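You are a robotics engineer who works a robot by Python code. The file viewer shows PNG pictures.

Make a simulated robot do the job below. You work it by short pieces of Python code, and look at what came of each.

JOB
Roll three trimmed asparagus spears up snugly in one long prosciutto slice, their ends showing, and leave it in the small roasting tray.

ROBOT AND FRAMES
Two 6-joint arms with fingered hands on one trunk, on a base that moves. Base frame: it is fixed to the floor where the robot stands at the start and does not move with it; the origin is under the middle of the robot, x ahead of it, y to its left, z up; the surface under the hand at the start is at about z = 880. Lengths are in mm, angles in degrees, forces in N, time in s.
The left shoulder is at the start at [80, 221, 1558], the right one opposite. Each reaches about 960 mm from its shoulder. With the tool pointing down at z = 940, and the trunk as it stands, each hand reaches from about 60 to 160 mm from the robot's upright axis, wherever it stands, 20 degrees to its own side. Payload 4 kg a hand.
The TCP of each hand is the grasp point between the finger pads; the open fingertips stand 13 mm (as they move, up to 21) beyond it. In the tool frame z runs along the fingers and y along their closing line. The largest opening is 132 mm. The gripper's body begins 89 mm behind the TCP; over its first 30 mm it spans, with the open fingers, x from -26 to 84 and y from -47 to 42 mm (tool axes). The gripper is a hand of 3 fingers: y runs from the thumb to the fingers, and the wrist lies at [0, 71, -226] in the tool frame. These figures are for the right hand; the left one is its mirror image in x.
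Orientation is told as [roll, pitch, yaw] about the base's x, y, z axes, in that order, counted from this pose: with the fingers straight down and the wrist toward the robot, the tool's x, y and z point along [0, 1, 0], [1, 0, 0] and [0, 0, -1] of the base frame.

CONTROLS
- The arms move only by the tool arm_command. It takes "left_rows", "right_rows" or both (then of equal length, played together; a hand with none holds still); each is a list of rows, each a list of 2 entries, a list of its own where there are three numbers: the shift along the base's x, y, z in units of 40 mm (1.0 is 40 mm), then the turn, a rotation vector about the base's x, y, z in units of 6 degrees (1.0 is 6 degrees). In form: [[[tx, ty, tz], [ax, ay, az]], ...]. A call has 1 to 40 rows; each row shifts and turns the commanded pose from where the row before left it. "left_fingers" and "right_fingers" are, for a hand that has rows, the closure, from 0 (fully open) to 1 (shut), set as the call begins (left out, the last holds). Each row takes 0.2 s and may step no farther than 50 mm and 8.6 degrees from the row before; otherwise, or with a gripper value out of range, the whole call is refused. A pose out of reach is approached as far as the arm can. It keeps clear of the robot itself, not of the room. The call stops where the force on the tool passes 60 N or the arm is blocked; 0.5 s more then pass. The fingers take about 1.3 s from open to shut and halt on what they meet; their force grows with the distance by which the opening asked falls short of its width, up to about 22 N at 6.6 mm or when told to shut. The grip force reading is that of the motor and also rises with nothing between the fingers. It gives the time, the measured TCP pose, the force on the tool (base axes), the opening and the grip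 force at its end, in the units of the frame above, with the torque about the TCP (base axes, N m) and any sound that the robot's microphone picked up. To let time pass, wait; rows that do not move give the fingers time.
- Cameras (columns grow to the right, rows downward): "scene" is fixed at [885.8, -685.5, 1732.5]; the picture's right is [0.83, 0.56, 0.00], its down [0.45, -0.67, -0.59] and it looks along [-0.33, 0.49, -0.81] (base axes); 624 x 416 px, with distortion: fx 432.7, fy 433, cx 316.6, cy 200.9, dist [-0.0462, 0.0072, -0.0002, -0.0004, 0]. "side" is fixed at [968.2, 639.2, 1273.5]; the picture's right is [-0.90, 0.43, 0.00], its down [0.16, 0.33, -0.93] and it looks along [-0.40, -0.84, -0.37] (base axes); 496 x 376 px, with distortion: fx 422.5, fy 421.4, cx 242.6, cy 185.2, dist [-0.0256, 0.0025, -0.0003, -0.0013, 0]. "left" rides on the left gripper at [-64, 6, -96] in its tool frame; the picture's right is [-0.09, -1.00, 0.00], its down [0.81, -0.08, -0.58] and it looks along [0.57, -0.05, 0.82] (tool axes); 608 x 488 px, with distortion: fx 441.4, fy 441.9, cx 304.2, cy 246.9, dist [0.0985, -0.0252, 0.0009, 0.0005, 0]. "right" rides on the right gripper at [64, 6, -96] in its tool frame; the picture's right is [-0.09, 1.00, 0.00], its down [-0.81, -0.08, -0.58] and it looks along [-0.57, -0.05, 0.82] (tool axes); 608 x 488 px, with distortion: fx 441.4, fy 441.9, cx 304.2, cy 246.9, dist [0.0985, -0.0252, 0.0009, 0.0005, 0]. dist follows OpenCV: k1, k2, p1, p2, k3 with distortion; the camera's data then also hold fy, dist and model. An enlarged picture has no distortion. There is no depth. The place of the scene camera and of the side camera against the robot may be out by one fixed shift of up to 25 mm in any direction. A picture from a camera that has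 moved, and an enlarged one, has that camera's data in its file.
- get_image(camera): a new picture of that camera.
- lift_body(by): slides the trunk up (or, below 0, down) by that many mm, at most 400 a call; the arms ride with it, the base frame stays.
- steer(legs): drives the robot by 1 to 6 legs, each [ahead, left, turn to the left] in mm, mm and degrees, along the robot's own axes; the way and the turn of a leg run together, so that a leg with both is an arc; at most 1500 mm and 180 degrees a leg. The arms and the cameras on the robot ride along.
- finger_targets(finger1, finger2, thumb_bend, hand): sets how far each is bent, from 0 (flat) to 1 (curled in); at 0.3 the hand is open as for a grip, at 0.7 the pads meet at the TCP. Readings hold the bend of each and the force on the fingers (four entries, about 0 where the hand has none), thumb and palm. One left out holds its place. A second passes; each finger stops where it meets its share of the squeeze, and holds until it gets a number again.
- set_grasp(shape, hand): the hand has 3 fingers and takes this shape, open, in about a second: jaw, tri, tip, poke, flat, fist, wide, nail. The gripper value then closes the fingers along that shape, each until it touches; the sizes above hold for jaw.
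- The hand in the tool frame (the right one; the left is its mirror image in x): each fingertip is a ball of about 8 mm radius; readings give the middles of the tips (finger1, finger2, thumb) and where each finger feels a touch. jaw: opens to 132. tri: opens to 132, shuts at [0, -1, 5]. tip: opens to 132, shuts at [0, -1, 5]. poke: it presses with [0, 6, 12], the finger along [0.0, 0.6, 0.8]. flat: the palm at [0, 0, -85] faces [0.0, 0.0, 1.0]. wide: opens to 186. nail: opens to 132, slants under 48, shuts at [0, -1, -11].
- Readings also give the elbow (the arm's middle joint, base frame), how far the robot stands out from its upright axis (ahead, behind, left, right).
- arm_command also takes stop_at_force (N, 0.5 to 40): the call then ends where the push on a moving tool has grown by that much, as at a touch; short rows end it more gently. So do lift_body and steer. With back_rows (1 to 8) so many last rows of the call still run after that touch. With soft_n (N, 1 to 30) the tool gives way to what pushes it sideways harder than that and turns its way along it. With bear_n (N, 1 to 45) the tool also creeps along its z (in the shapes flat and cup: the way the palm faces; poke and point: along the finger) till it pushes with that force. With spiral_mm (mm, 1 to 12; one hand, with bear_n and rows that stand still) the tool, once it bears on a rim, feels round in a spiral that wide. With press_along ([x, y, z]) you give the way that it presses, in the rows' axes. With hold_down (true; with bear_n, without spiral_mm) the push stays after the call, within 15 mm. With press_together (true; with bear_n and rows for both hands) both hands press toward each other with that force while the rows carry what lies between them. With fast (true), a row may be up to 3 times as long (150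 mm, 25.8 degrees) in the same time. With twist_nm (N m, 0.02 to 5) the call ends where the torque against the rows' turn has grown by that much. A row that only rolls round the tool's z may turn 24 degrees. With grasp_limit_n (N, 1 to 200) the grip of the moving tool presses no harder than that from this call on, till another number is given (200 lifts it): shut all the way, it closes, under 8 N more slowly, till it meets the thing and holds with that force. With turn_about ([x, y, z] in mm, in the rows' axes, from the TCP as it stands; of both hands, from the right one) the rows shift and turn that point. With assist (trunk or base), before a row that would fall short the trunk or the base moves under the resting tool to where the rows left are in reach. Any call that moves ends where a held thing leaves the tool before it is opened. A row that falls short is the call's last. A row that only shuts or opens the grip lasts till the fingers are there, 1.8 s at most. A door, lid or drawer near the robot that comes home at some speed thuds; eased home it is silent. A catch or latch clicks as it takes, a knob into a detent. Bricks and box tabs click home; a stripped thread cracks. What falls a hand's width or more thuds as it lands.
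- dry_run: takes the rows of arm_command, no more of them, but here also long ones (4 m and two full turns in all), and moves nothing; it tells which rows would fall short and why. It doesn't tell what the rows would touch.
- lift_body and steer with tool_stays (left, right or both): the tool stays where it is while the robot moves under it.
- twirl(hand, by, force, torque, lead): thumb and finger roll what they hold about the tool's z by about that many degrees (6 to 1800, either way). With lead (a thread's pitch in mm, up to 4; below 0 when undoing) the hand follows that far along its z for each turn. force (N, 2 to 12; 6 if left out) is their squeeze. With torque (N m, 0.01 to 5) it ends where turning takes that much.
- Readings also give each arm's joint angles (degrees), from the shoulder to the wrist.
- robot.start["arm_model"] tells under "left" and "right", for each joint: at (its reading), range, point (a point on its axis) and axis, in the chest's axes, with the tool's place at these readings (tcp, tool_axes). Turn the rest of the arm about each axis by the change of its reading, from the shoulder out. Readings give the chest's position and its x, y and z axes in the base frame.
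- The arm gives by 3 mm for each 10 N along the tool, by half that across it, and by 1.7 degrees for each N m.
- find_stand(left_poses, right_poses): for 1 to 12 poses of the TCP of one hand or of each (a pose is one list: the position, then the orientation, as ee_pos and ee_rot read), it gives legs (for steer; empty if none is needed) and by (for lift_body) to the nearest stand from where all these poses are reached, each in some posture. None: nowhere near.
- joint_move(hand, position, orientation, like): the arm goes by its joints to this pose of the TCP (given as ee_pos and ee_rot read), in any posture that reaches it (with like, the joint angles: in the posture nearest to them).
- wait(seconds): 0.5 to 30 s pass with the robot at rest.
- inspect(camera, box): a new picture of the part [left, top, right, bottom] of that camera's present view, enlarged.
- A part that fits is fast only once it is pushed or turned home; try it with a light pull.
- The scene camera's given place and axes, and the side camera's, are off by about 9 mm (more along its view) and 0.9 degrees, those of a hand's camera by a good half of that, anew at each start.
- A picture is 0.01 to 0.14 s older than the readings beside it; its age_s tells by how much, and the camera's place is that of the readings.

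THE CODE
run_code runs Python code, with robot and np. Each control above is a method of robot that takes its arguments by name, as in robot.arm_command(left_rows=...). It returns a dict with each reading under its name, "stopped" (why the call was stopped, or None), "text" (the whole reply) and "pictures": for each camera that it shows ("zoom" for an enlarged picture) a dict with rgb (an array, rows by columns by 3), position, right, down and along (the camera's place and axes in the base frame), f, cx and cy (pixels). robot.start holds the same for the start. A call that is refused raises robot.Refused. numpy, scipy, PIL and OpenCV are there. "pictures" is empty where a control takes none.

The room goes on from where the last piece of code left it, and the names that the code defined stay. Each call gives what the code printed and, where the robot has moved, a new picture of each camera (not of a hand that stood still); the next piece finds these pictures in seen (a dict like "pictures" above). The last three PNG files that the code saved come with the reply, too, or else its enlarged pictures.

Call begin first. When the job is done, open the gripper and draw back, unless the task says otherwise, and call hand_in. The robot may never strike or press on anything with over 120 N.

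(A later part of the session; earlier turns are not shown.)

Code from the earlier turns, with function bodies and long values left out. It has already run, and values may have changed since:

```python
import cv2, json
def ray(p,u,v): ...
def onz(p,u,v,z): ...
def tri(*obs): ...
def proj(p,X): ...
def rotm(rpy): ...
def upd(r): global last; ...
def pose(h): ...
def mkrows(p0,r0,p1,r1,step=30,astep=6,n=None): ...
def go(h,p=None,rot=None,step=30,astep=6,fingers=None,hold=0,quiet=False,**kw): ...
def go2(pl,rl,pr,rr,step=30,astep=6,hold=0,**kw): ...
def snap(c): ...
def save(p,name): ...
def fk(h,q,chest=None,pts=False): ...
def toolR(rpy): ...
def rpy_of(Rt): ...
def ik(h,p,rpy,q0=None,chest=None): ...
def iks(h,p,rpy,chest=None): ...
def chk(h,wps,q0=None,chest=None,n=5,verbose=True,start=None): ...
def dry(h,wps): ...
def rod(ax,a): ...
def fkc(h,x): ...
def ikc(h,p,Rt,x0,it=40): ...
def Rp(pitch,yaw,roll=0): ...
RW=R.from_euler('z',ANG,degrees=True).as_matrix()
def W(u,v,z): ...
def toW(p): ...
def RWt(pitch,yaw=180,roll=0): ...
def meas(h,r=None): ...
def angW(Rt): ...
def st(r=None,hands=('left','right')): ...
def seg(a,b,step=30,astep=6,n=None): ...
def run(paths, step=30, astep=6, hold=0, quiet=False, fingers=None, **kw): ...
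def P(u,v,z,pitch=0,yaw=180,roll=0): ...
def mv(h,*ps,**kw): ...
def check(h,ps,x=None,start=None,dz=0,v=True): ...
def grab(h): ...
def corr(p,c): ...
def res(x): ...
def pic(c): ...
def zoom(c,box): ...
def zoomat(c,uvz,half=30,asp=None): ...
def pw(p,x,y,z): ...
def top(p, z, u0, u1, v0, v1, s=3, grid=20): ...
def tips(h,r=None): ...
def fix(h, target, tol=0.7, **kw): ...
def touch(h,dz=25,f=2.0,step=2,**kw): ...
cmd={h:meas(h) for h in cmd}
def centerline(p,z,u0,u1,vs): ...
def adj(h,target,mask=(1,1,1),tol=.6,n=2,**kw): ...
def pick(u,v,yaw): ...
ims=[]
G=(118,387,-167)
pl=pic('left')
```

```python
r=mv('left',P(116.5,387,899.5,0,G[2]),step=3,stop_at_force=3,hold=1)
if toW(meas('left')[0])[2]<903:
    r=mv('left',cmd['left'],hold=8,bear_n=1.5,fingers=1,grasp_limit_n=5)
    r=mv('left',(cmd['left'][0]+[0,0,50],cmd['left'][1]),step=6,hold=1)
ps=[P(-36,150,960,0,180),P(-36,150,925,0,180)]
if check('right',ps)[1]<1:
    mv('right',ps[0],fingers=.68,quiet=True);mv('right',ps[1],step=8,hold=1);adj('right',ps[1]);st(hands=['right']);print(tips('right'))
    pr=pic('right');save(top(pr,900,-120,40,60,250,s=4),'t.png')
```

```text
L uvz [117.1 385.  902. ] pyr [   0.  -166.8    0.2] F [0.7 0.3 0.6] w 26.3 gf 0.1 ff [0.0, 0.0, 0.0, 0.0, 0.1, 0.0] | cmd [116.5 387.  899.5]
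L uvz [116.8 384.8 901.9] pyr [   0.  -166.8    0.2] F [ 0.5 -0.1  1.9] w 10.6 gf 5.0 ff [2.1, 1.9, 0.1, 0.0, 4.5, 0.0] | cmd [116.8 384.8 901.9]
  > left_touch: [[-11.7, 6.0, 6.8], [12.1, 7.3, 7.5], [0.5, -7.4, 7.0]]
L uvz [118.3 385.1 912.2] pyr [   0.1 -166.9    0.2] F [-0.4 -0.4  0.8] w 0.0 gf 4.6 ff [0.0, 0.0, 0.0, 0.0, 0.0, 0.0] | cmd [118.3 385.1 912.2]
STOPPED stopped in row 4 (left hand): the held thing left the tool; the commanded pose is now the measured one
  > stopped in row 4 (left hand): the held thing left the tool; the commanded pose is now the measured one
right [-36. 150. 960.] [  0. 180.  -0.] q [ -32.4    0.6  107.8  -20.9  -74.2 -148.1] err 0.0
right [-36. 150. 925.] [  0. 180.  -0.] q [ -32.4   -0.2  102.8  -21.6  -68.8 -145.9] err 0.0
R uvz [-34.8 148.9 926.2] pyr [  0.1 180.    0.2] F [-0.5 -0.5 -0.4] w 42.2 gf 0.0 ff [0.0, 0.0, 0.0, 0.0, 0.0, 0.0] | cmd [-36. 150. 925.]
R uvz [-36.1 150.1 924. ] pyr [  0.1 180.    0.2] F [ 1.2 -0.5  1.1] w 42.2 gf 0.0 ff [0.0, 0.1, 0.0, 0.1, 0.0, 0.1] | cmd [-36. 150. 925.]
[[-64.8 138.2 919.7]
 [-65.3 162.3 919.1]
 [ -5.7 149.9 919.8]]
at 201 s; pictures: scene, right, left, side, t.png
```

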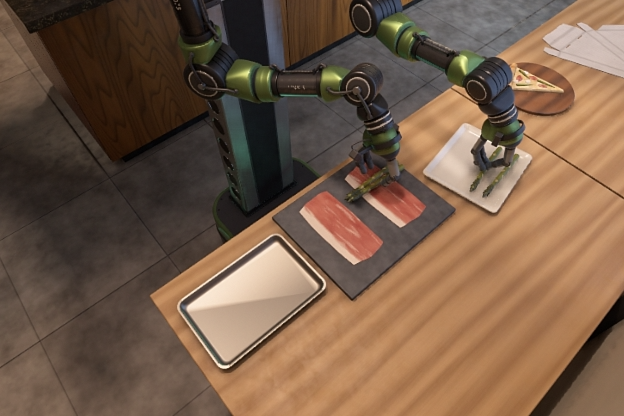

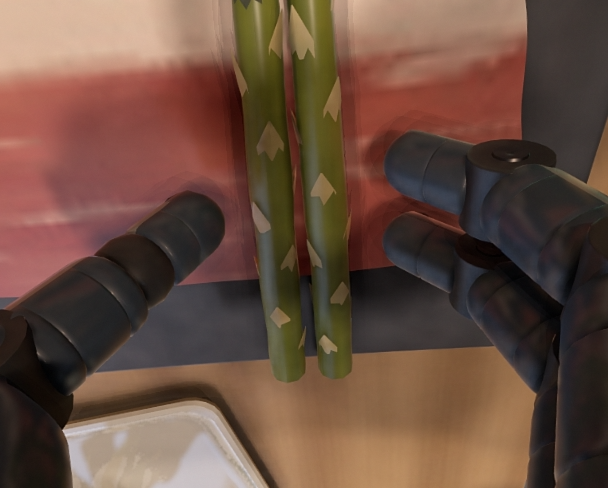

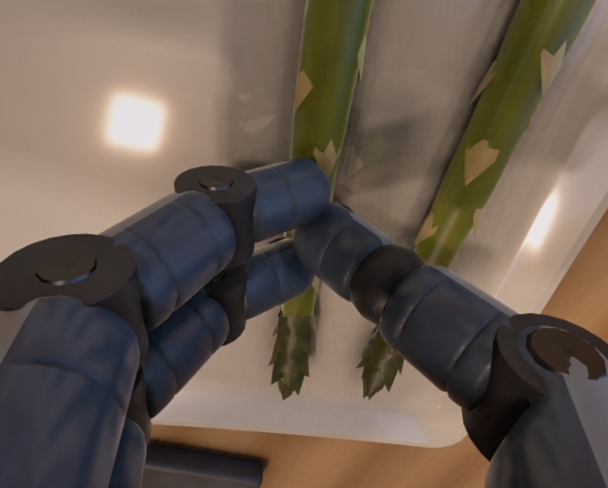

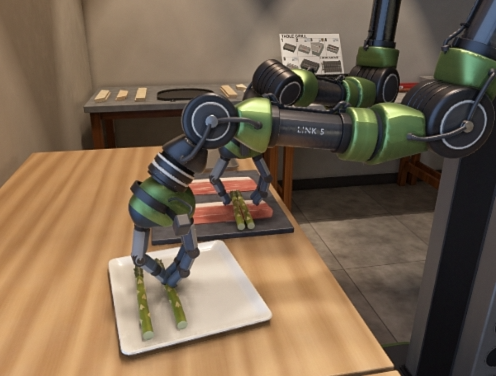

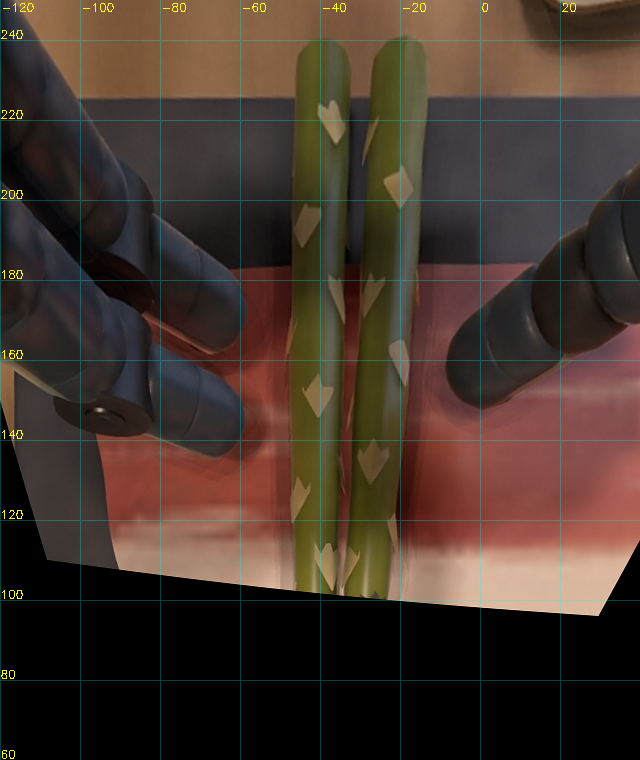

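```python
mv('left',P(117,385,922,0,G[2]),fingers=.8,hold=4,step=5)
pl=pic('left');save(top(pl,890.7,60,180,280,440,s=4),'t2.png');print(tips('left'))
for o in centerline(pl,890.7,90,140,range(360,420,10)): print(o[0],[(a,float(b)) for a,b in o[1]])
mv('right',P(-33,160,912,0,180),step=3,hold=1,stop_at_force=3);adj('right',P(-33,160,910.3));st(hands=['right'])
mv('right',cmd['right'],fingers=.84,grasp_limit_n=1.5,hold=8)
pr=pic('right');save(top(pr,900,-120,40,60,250,s=4),'t.png')
```

```text
L uvz [115.8 387.4 921.6] pyr [   0.1 -166.8    0.2] F [-0.1  0.7  0.7] w 25.6 gf 0.1 ff [0.0, 0.0, 0.0, 0.0, 0.0, 0.0] | cmd [117. 385. 922.]
[[ 92.7 394.6 917.2]
 [ 98.1 371.4 915. ]
 [137.1 392.4 916.9]]
360 [(121.2, 11.25)]
370 [(120.2, 9.75)]
380 [(116.4, 13.0)]
390 [(113.5, 14.25)]
400 [(111.9, 13.5)]
410 [(109.6, 14.0)]
R uvz [-34.1 162.5 912.6] pyr [  0.1 180.    0.2] F [ 0.2 -0.1 -0.6] w 42.2 gf 0.1 ff [0.0, 0.1, 0.0, 0.0, 0.0, 0.0] | cmd [-33. 160. 912.]
R uvz [-32.1 160.6 910. ] pyr [  0.1 180.    0.2] F [ 0.3 -0.5  0.5] w 42.2 gf 0.0 ff [0.0, 0.0, 0.1, 0.1, 0.1, 0.1] | cmd [-33.  160.  910.3]
R uvz [-31.8 160.4 910.3] pyr [  0.1 180.    0.2] F [-0.7  1.1  2.2] w 25.0 gf 1.7 ff [1.2, 0.6, 0.0, 0.0, 1.4, 0.1] | cmd [-33.  160.  910.3]
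  > right_touch: [[12.6, 13.9, 7.0], [-11.2, 14.1, 6.5], [-0.2, -12.9, 5.6]]
at 209 s; pictures: scene, right, left, side, t2.png, t.png
```

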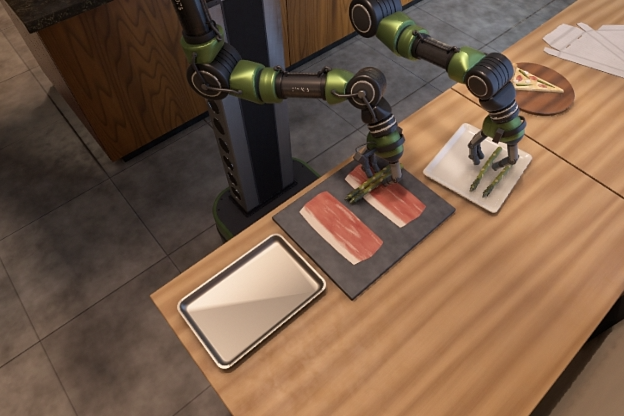

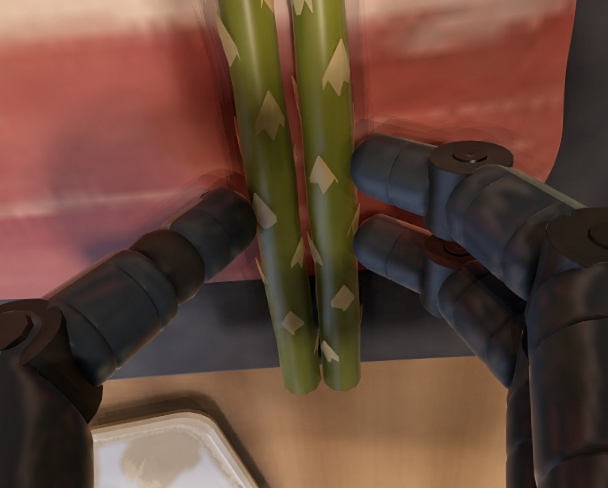

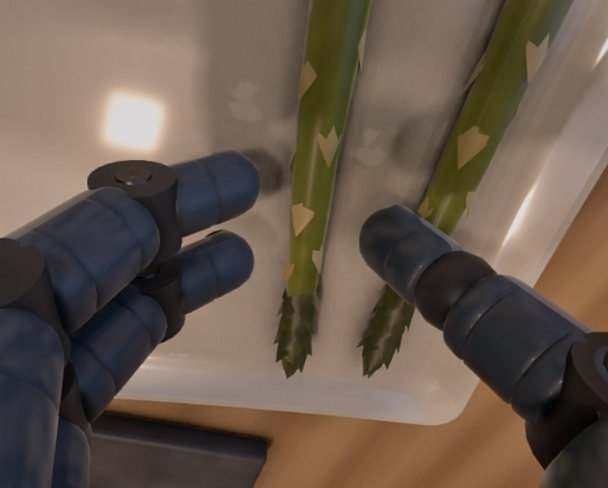

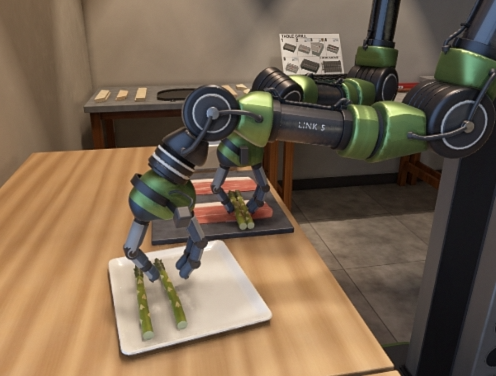

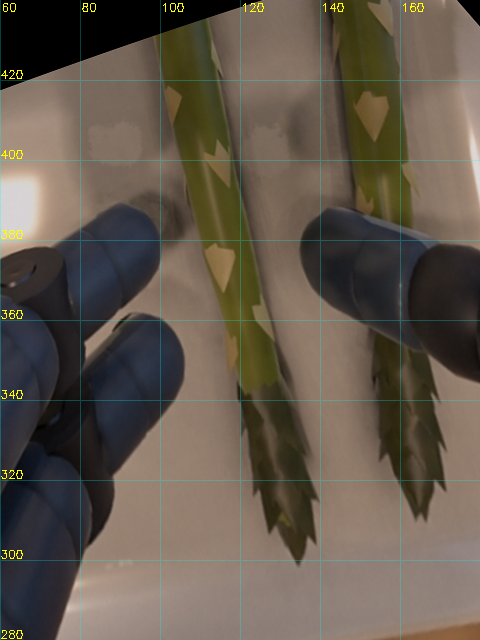

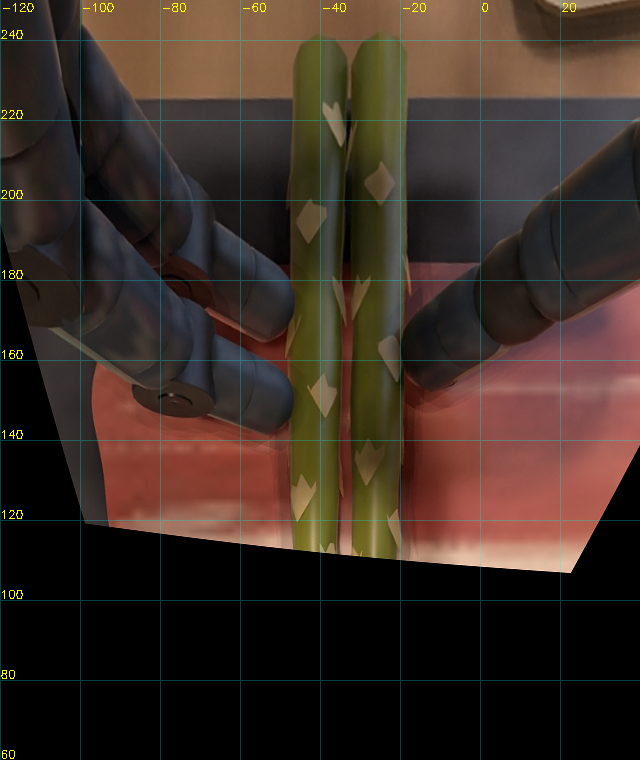

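```python
mv('right',cmd['right'],fingers=.72,hold=5,quiet=True)
mv('right',P(-33,160,945,0,180),step=8,quiet=True);mv('right',P(-35,0,985,0,178),fingers=0,quiet=True)
r=mv('left',P(116,386,901,0,G[2]),step=3,stop_at_force=3,hold=1)
r=mv('left',cmd['left'],hold=7,bear_n=3)
r=mv('left',cmd['left'],hold=8,bear_n=2,fingers=1,grasp_limit_n=4)
r=mv('left',(cmd['left'][0]+[0,0,50],cmd['left'][1]),step=5,hold=1)
```

```text
L uvz [114.8 387.  902.7] pyr [   0.  -166.8    0.2] F [-0.1  0.2 -0.2] w 25.6 gf 0.0 ff [0.1, 0.0, 0.0, 0.0, 0.0, 0.1] | cmd [116. 386. 901.]
L uvz [115.7 388.1 899.6] pyr [   0.1 -166.9    0.2] F [-0.6  0.4  2.7] w 27.1 gf 0.0 ff [0.1, 1.8, 0.0, 0.0, 0.2, 0.0] | cmd [115.7 388.1 899.6]
  > left_touch: [-, [12.2, 19.8, 14.2], -]
L uvz [115.6 388.  899.2] pyr [   0.  -166.8    0.2] F [0.2 0.5 3.7] w 12.6 gf 4.1 ff [2.9, 2.5, 0.1, 0.0, 6.6, 0.0] | cmd [115.6 388.  899.2]
  > left_touch: [[-10.7, 7.4, 6.9], [12.0, 6.9, 6.9], [0.2, -11.6, 7.5]]
L uvz [116.3 387.3 948. ] pyr [   0.  -166.8    0.2] F [ 0.4 -0.7 -0.1] w 12.0 gf 4.0 ff [1.9, 1.9, 0.0, 0.0, 3.7, 0.1] | cmd [115.6 388.  949.2]
  > left_touch: [[-10.4, 5.7, 4.9], [11.6, 6.2, 5.5], [-0.3, -7.8, 3.5]]
at 223 s; pictures: scene, right, left, side
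```

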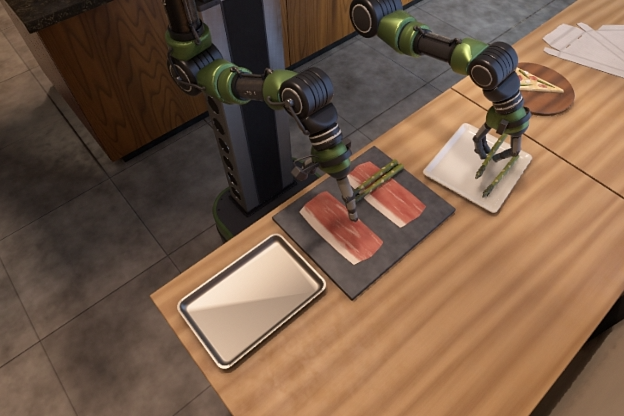

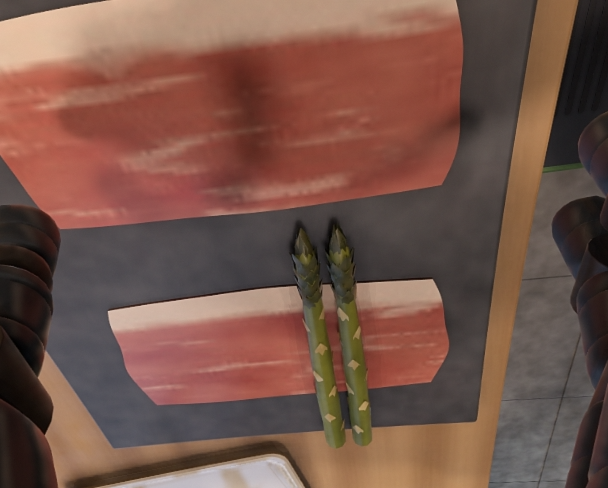

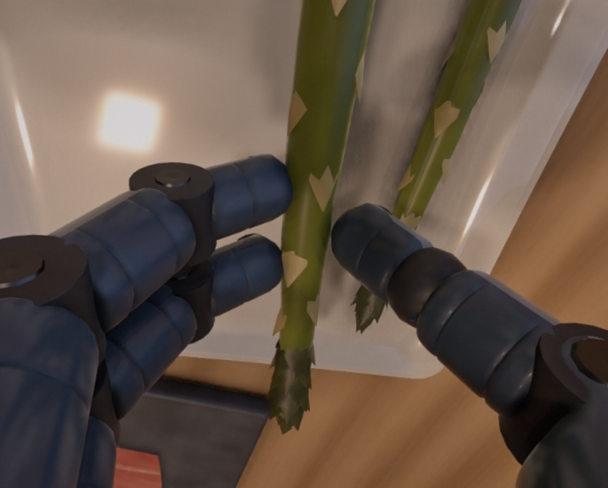

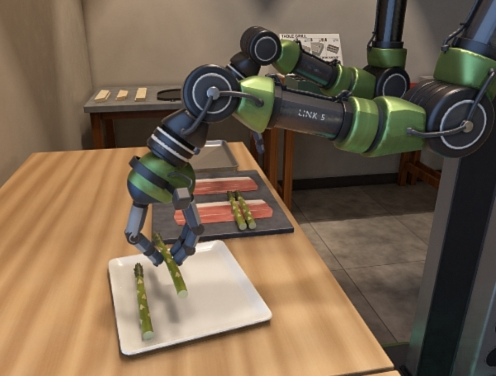

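```python
mv('left',P(-35,143,950,0,180),step=20,quiet=True);mv('left',P(-35,143,932,0,180),step=6,hold=1);adj('left',P(-35,143,932));st(hands=['left'])
pr=pic('right');pl=pic('left')
save(np.hstack([top(pr,900,-80,10,40,250,s=4),top(pr,924,-80,10,40,250,s=4),top(pl,900,-80,10,40,250,s=4),top(pl,924,-80,10,40,250,s=4)]),'t.png')
z=zoomat('side',(-35,190,910),30);save(z,'z.png')
```

```text
L uvz [-35.7 139.3 931.5] pyr [  -0.1 -179.9    0. ] F [-0.3 -0.7 -0.3] w 12.0 gf 3.8 ff [1.9, 1.8, 0.1, 0.0, 3.6, 0.1] | cmd [-35. 143. 932.]
  > left_touch: [[-11.3, 6.5, 4.8], [11.4, 5.7, 5.4], [0.1, -7.6, 3.7]]
L uvz [-35.1 143.2 931.1] pyr [  -0.1 -179.9   -0.1] F [-0.8 -0.4 -0.9] w 12.0 gf 4.2 ff [2.0, 1.8, 0.0, 0.0, 3.8, 0.0] | cmd [-35. 143. 932.]
  > left_touch: [[-10.5, 5.7, 4.9], [12.0, 6.0, 5.4], [-0.1, -8.4, 3.6]]
at 228 s; pictures: scene, left, side, t.png, z.png
```

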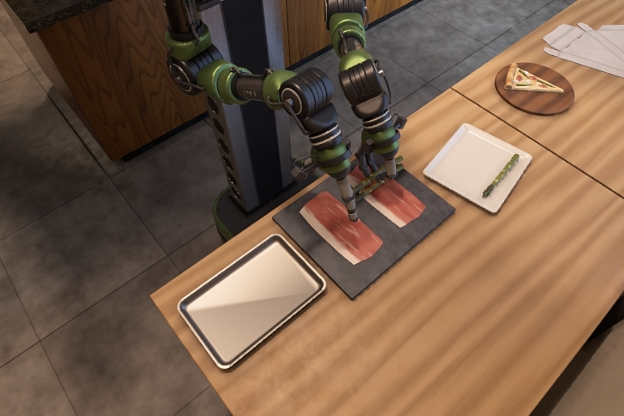

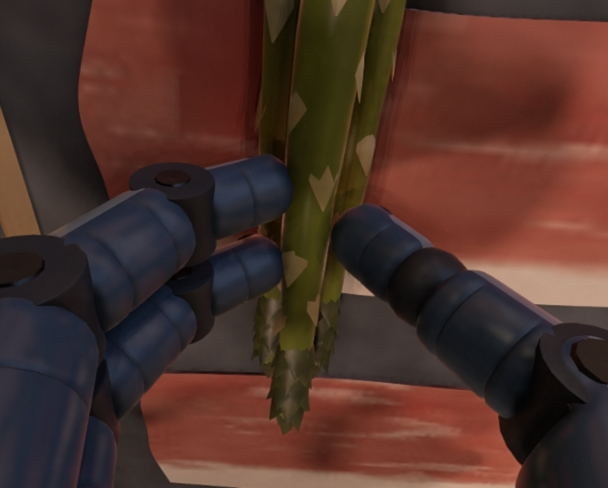

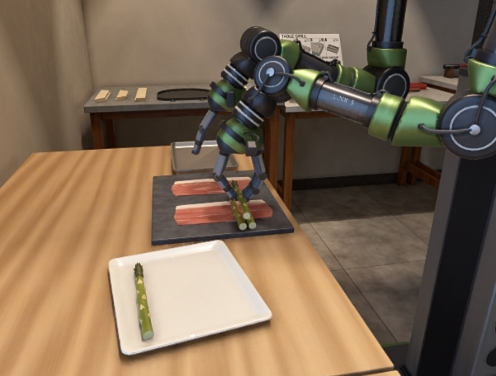

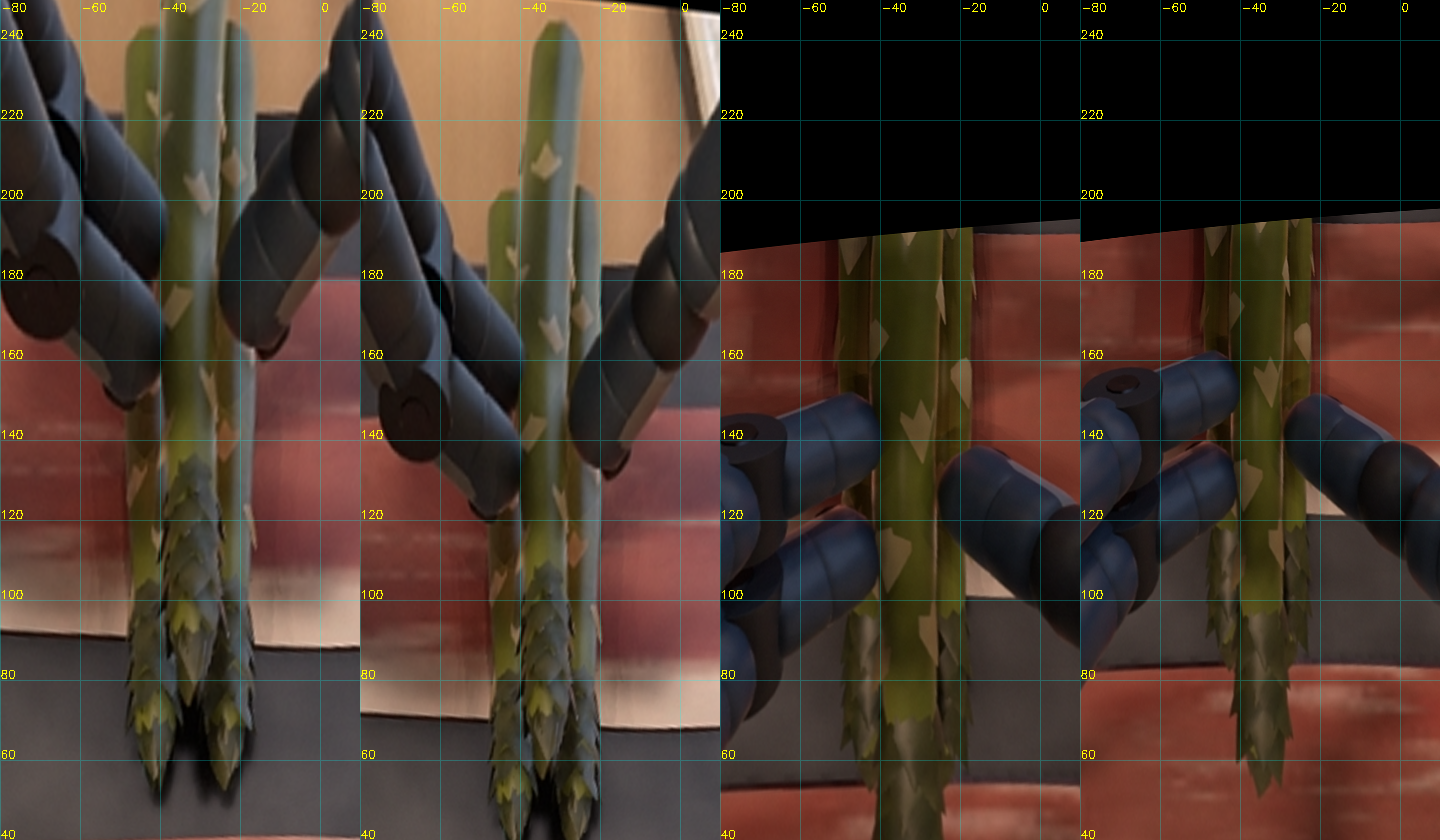

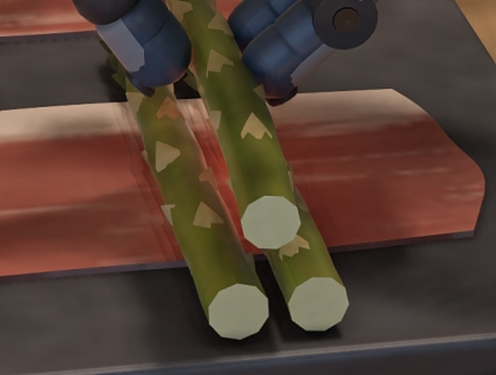

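```python
mv('left',P(-35,143,921.5,0,180),step=2,hold=2,stop_at_force=2)
a=zoomat('side',(-35,200,910),25)['rgb']
r=mv('left',cmd['left'],hold=5,fingers=.85)
b=zoomat('side',(-35,200,910),25)['rgb']
mv('left',P(-35,143,945,0,180),step=5,hold=3)
c=zoomat('side',(-35,200,910),25)['rgb']
save(np.hstack([a,b,c]),'z.png')
```

```text
L uvz [-35.8 144.3 921.1] pyr [  -0.1 -179.9   -0.1] F [ 0.7  0.2 -0.2] w 12.0 gf 4.2 ff [2.0, 1.8, 0.0, 0.0, 3.8, 0.0] | cmd [-35.  143.  921.5]
  > left_touch: [[-11.0, 5.5, 4.7], [12.5, 5.5, 5.5], [0.1, -7.8, 3.8]]
L uvz [-35.6 144.1 921.7] pyr [  -0.1 -179.9   -0.1] F [ 0.6 -1.  -0.4] w 19.0 gf 0.1 ff [0.0, 0.0, 0.0, 0.1, 0.0, 0.0] | cmd [-35.  143.  921.5]
L uvz [-35.6 144.  945.3] pyr [  -0.1 -179.9   -0.1] F [ 0.4 -0.4 -0.4] w 19.0 gf 0.0 ff [0.0, 0.0, 0.1, 0.1, 0.1, 0.0] | cmd [-35. 143. 945.]
at 234 s; pictures: scene, left, side, z.png
```

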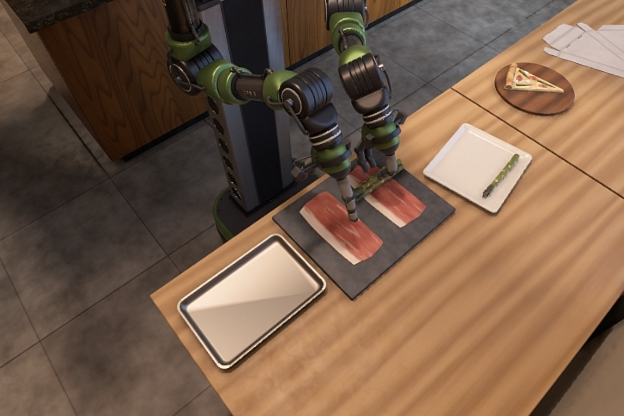

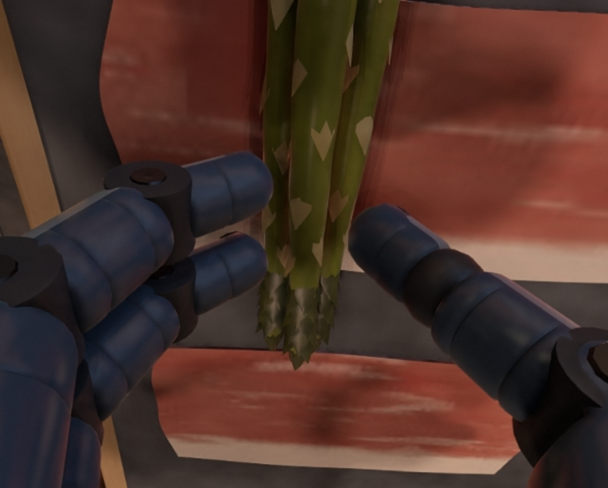

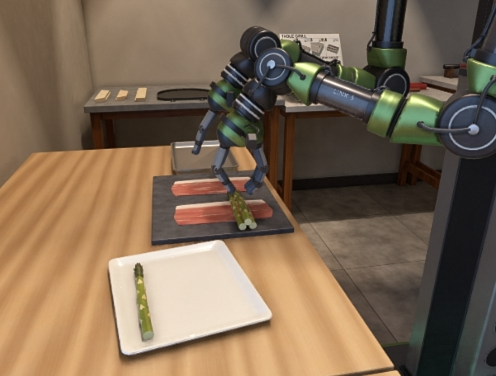

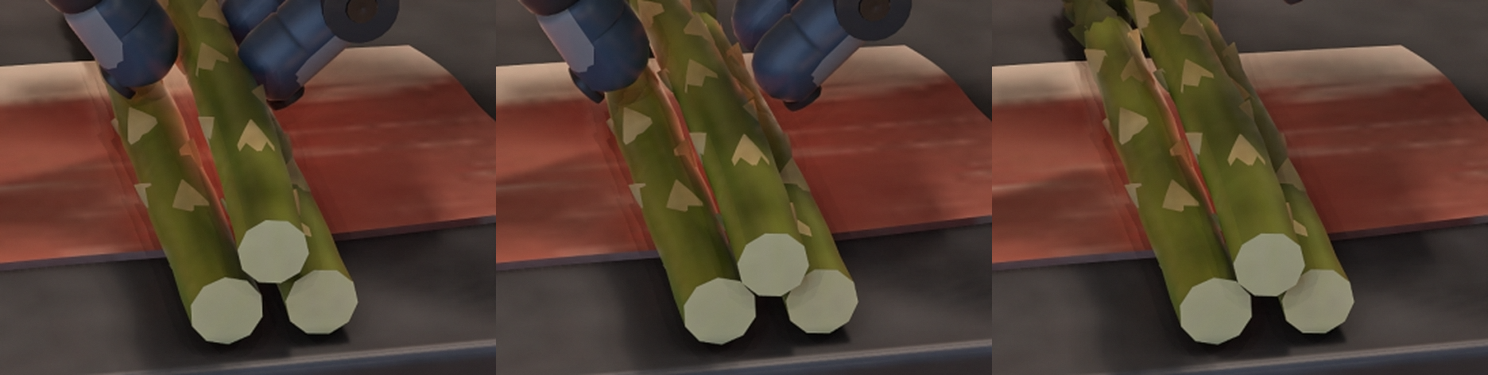

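```python
mv('left',P(-35,150,935,0,180),fingers=.64,hold=4,quiet=True)
mv('left',P(-35,150,912,0,180),step=4,hold=1,stop_at_force=3,quiet=True);adj('left',P(-35,150,909.7));st(hands=['left'])
mv('left',cmd['left'],fingers=.84,grasp_limit_n=2,hold=8)
a=zoomat('side',(-35,200,910),25)['rgb']
mv('left',cmd['left'],fingers=.84,grasp_limit_n=4,hold=6)
b=zoomat('side',(-35,200,910),25)['rgb']
save(np.hstack([a,b]),'z.png')
```

```text
L uvz [-34.5 150.9 909.4] pyr [  -0.1 -179.9   -0.1] F [-0.3 -0.3 -0.4] w 46.6 gf 0.1 ff [0.0, 0.1, 0.1, 0.0, 0.0, 0.0] | cmd [-35.  150.  909.7]
L uvz [-34.9 150.6 911.2] pyr [  -0.2 -179.9   -0.1] F [ 0.5 -0.6  2.1] w 24.7 gf 1.8 ff [1.0, 1.2, 0.0, 0.0, 2.7, 0.0] | cmd [-35.  150.  909.7]
  > left_touch: [[-11.1, 12.4, 7.1], [11.9, 13.4, 6.6], [0.1, -13.9, 7.2]]
L uvz [-32.6 149.9 911.8] pyr [  -0.4 -179.9   -0.2] F [2.8 0.2 4.8] w 23.5 gf 3.9 ff [0.9, 0.6, 0.1, 0.0, 5.3, 0.1] | cmd [-35.  150.  909.7]
  > left_touch: [[-11.5, 12.6, 9.4], [12.5, 11.5, 9.1], [0.4, -16.2, 9.1]]
at 246 s; pictures: scene, left, side, z.png
```

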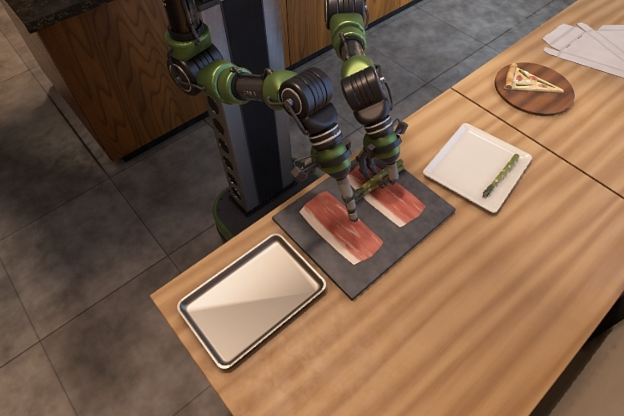

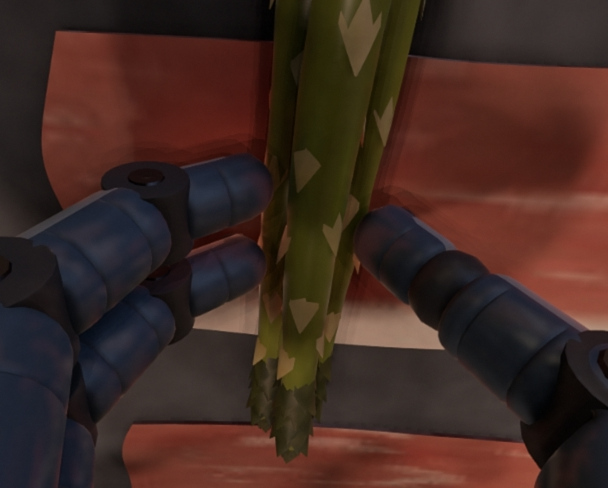

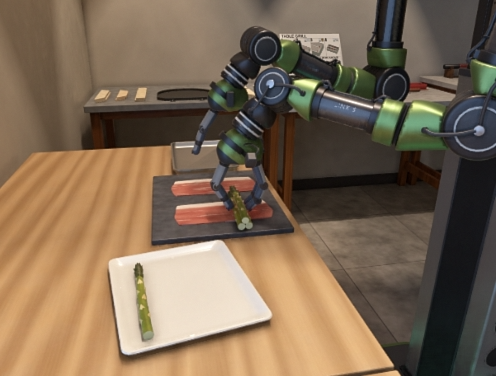

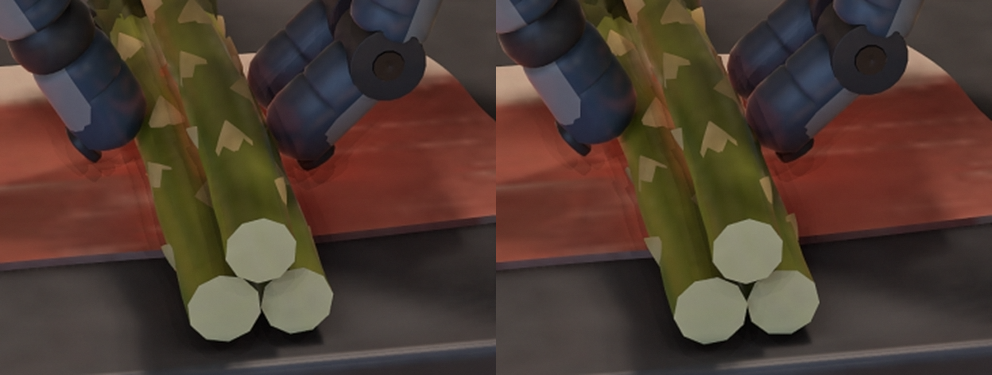

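```python
mv('left',cmd['left'],fingers=.7,hold=5,quiet=True)
mv('left',P(-35,150,945,0,180),step=6,quiet=True)
ps=[P(-50,290,965,0,-170,-15)]
check('left',ps)
mv('left',P(-40,220,970,0,180),ps[0],fingers=0,quiet=True)
ps=[P(-92,143,950,0,180),P(-92,143,925,0,180)]
if check('right',ps)[1]<1:
    mv('right',ps[0],fingers=.8,quiet=True);mv('right',ps[1],step=8,hold=1);adj('right',ps[1]);st(hands=['right']);print(tips('right'))
    pr=pic('right');save(top(pr,894,-140,20,60,250,s=4),'t.png')
save(zoomat('side',(-55,180,910),35),'z.png')
```

```text
left [-50. 290. 965.] [   0. -170.  -15.] q [  -9.8   -9.7  118.3   -1.1  -68.9 -154.8] err 0.0
right [-92. 143. 950.] [  0. 180.  -0.] q [ -36.6   -7.3  114.4  -23.3  -74.6 -143.8] err 0.0
right [-92. 143. 925.] [  0. 180.  -0.] q [ -36.6   -7.9  110.8  -23.8  -70.7 -142.1] err 0.0
R uvz [-92.4 140.2 925.5] pyr [  0.1 179.8   0.3] F [-0.5  0.6 -1.2] w 26.5 gf 0.1 ff [0.1, 0.1, 0.0, 0.1, 0.0, 0.0] | cmd [-92. 143. 925.]
R uvz [-92.  143.7 926.3] pyr [ -0.  179.8   0.3] F [-0.7  0.3  0. ] w 26.5 gf 0.0 ff [0.1, 0.0, 0.0, 0.1, 0.1, 0.0] | cmd [-92. 143. 925.]
[[-113.1  131.4  921. ]
 [-112.9  156.   921.4]
 [ -69.6  143.3  922.3]]
at 257 s; pictures: scene, right, left, side, t.png, z.png
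```

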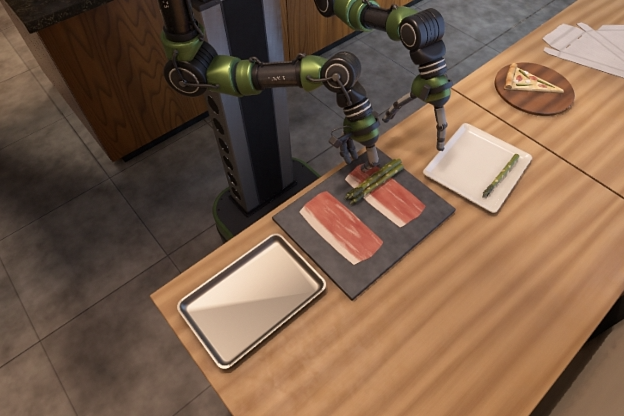

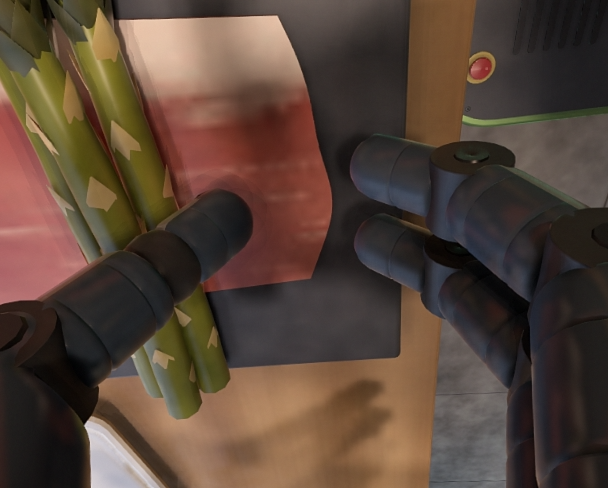

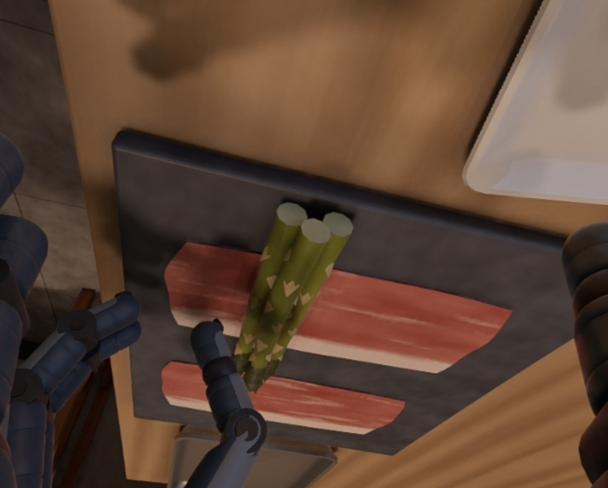

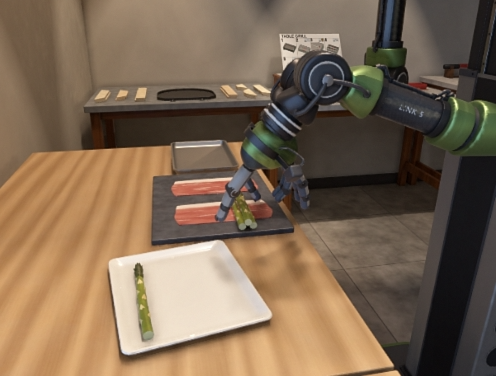

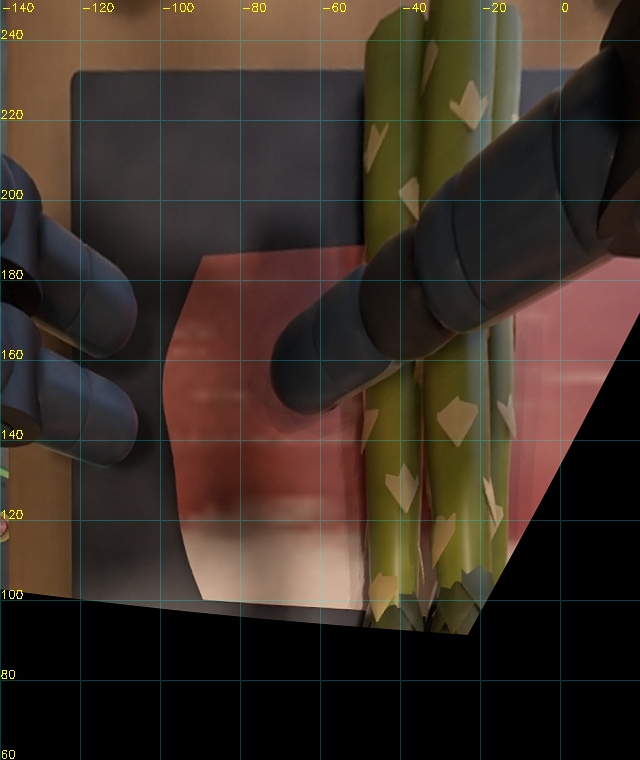

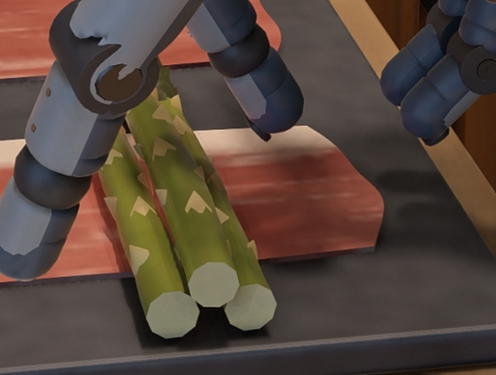

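```python
ps=[P(-140,290,975,0,-150,-10)]
if check('left',ps)[1]<1: mv('left',ps[0],quiet=True)
mv('right',P(-86,146,915,0,180),step=4,fingers=.84,hold=3,quiet=True);adj('right',P(-86,146,914));st(hands=['right'])
r=mv('right',cmd['right'],hold=8,bear_n=3);print(tips('right'))
def look(c,name='z.png',half=30):
    a=zoomat('side',c,half)['rgb'];b=zoomat('left',c,half*3.6)['rgb'];d=zoomat('scene',c,half*1.3)['rgb']
    f=lambda im:cv2.resize(im,(int(im.shape[1]*376/im.shape[0]),376))
    im=np.hstack([f(a),f(b),f(d)]);save(im,name);return im
look((-70,150,905));
```

```text
left [-140.  290.  975.] [   0. -150.  -10.] q [ -22.9  -19.6  129.6  -22.9  -82.2 -126.6] err 0.0
R uvz [-86.6 144.2 914.4] pyr [ -0.  179.8   0.3] F [-0.3 -0.4  0.1] w 21.3 gf 0.0 ff [0.0, 0.0, 0.0, 0.0, 0.1, 0.0] | cmd [-86. 146. 914.]
R uvz [-87.4 145.  907.5] pyr [ -0.3 179.7   0.2] F [ 1.2 -0.2  4. ] w 21.3 gf 0.1 ff [0.0, 0.1, 0.0, 0.0, 0.0, 0.0] | cmd [-87.4 145.  907.5]
[[-107.   132.7  903. ]
 [-104.7  157.3  902.2]
 [ -67.7  144.5  903.9]]
at 263 s; pictures: scene, right, left, side, z.png
```

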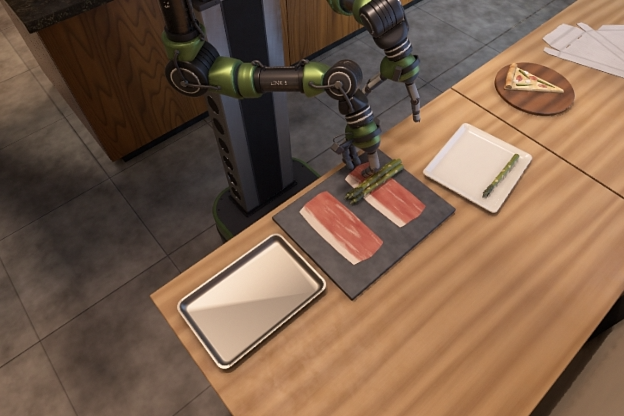

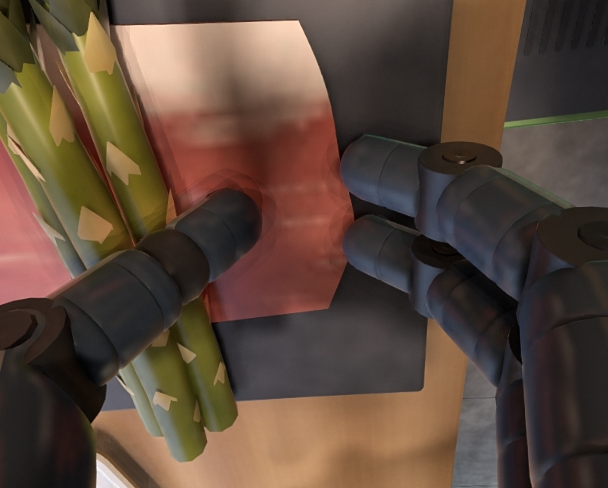

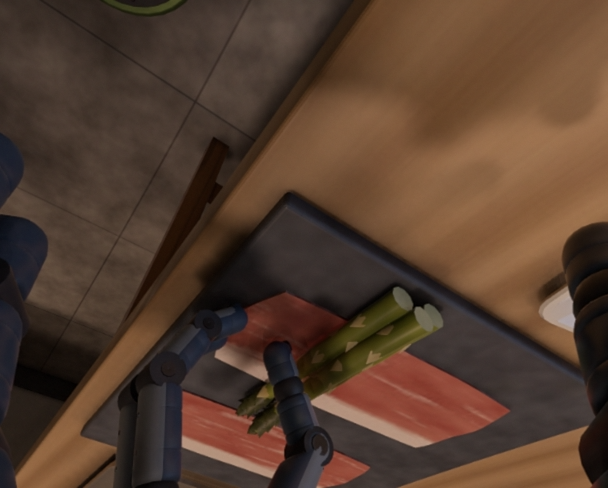

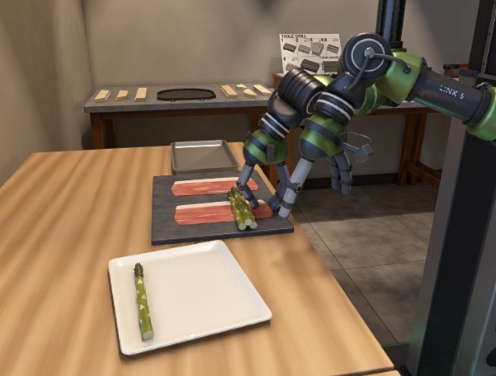

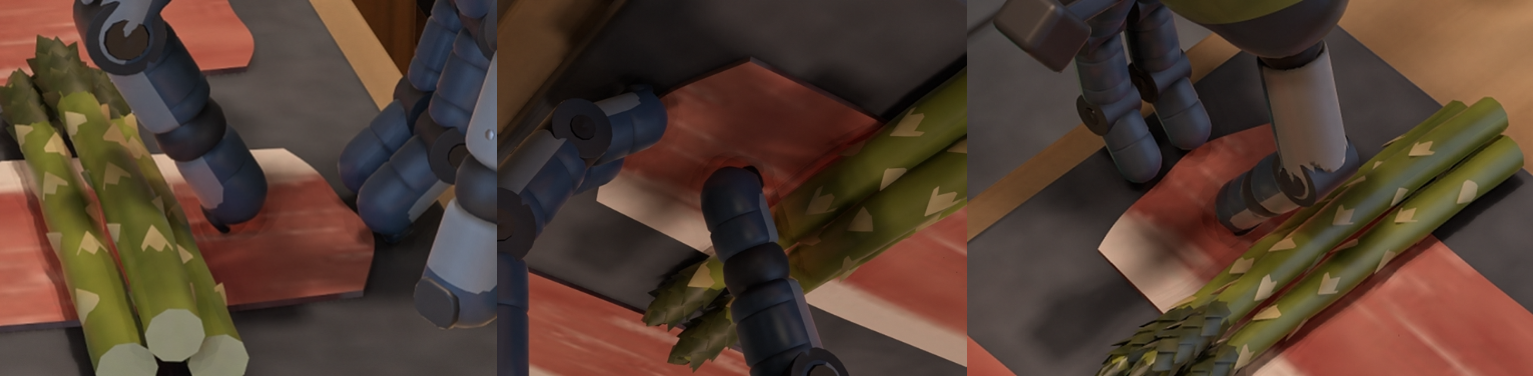

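```python
r=mv('right',(cmd['right'][0]+RW@[4,0,0],cmd['right'][1]),step=1.5,hold=2,bear_n=4,fingers=.93,grasp_limit_n=8);print(tips('right'))
look((-80,150,905),half=22);
```

```text
R uvz [-82.  146.5 906.7] pyr [ -0.2 179.7   0.3] F [0.5 0.5 3.4] w 9.7 gf 0.0 ff [0.1, 0.0, 0.0, 0.1, 0.0, 0.1] | cmd [-82.  146.5 906.7]
STOPPED stopped in row 5 (right hand): the held thing left the tool; the commanded pose is now the measured one
  > stopped in row 5 (right hand): the held thing left the tool; the commanded pose is now the measured one
[[-92.8 134.5 901.6]
 [-91.9 158.8 901.5]
 [-68.8 146.  903.9]]
at 264 s; pictures: scene, right, side, z.png
```

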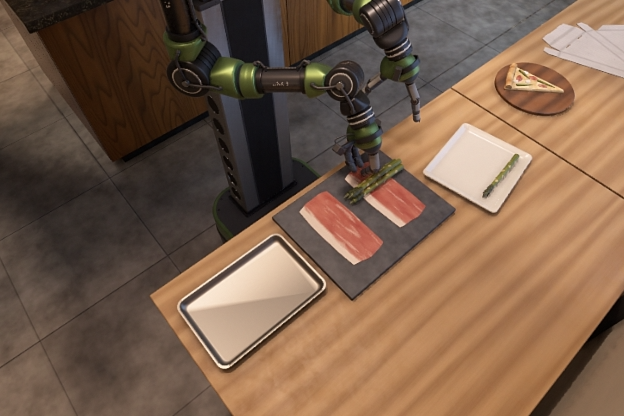

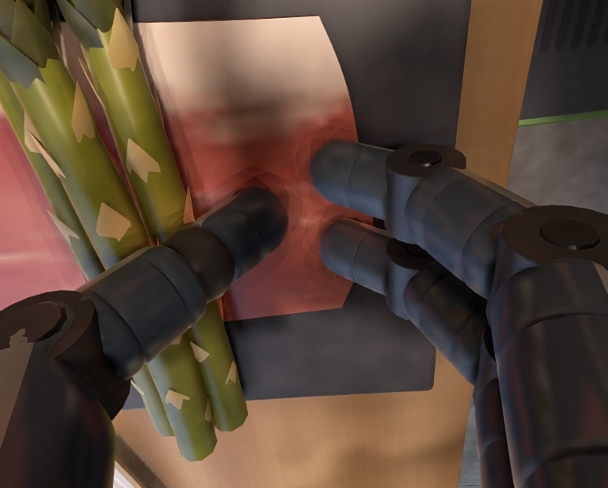

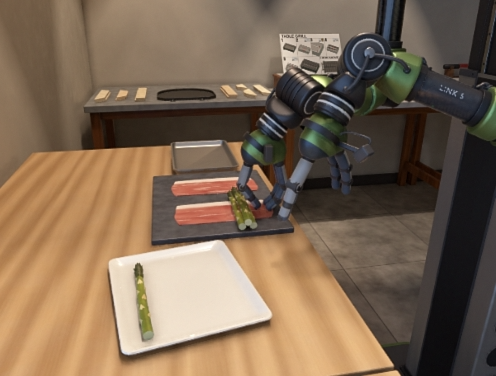

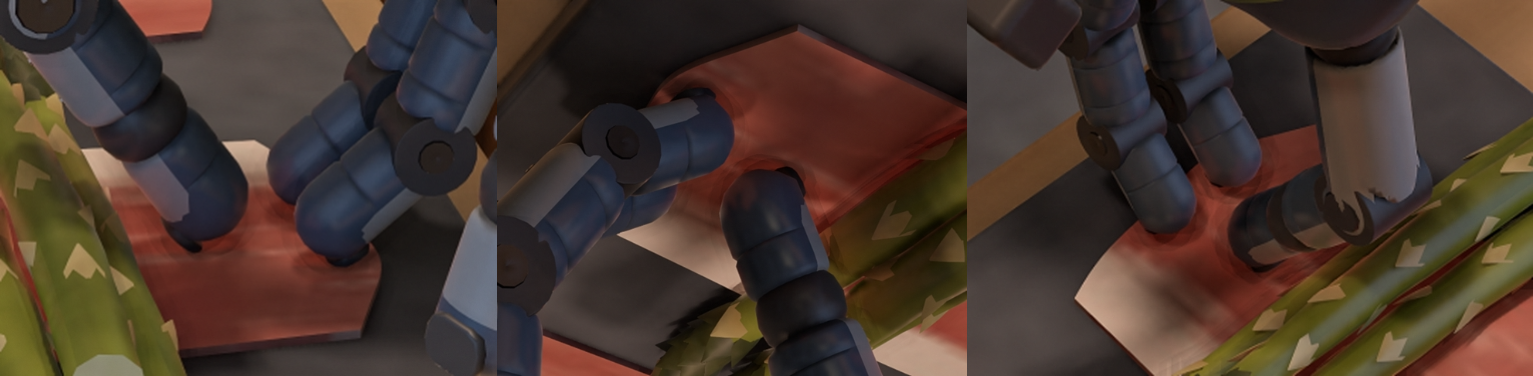

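```python
r=mv('right',cmd['right'],hold=6,bear_n=5,fingers=1,grasp_limit_n=10);print(tips('right'))
a=look((-80,150,905),half=22)
r=mv('right',(cmd['right'][0]+RW@[2,0,12],cmd['right'][1]),step=3,hold=1);print(tips('right'))
b=look((-80,150,905),half=22);save(np.vstack([a,b]),'z.png')
```

```text
R uvz [-83.6 146.3 907. ] pyr [  0.1 179.8   0.1] F [-0.9 -0.4  3.7] w 0.1 gf 10.4 ff [0.1, 0.1, 0.1, 0.0, 0.0, 0.0] | cmd [-83.6 146.3 907. ]
[[-86.4 133.8 902.7]
 [-86.1 158.6 903.6]
 [-79.1 147.1 904.2]]
R uvz [-79.8 146.2 917.2] pyr [  0.1 179.8   0.1] F [-0.5  0.3  0.3] w 0.1 gf 10.3 ff [0.1, 0.0, 0.0, 0.0, 0.1, 0.0] | cmd [-81.6 146.3 919. ]
[[-81.8 134.6 913.1]
 [-81.5 158.1 911.9]
 [-75.3 147.  914.4]]
at 268 s; pictures: scene, right, side, z.png
```

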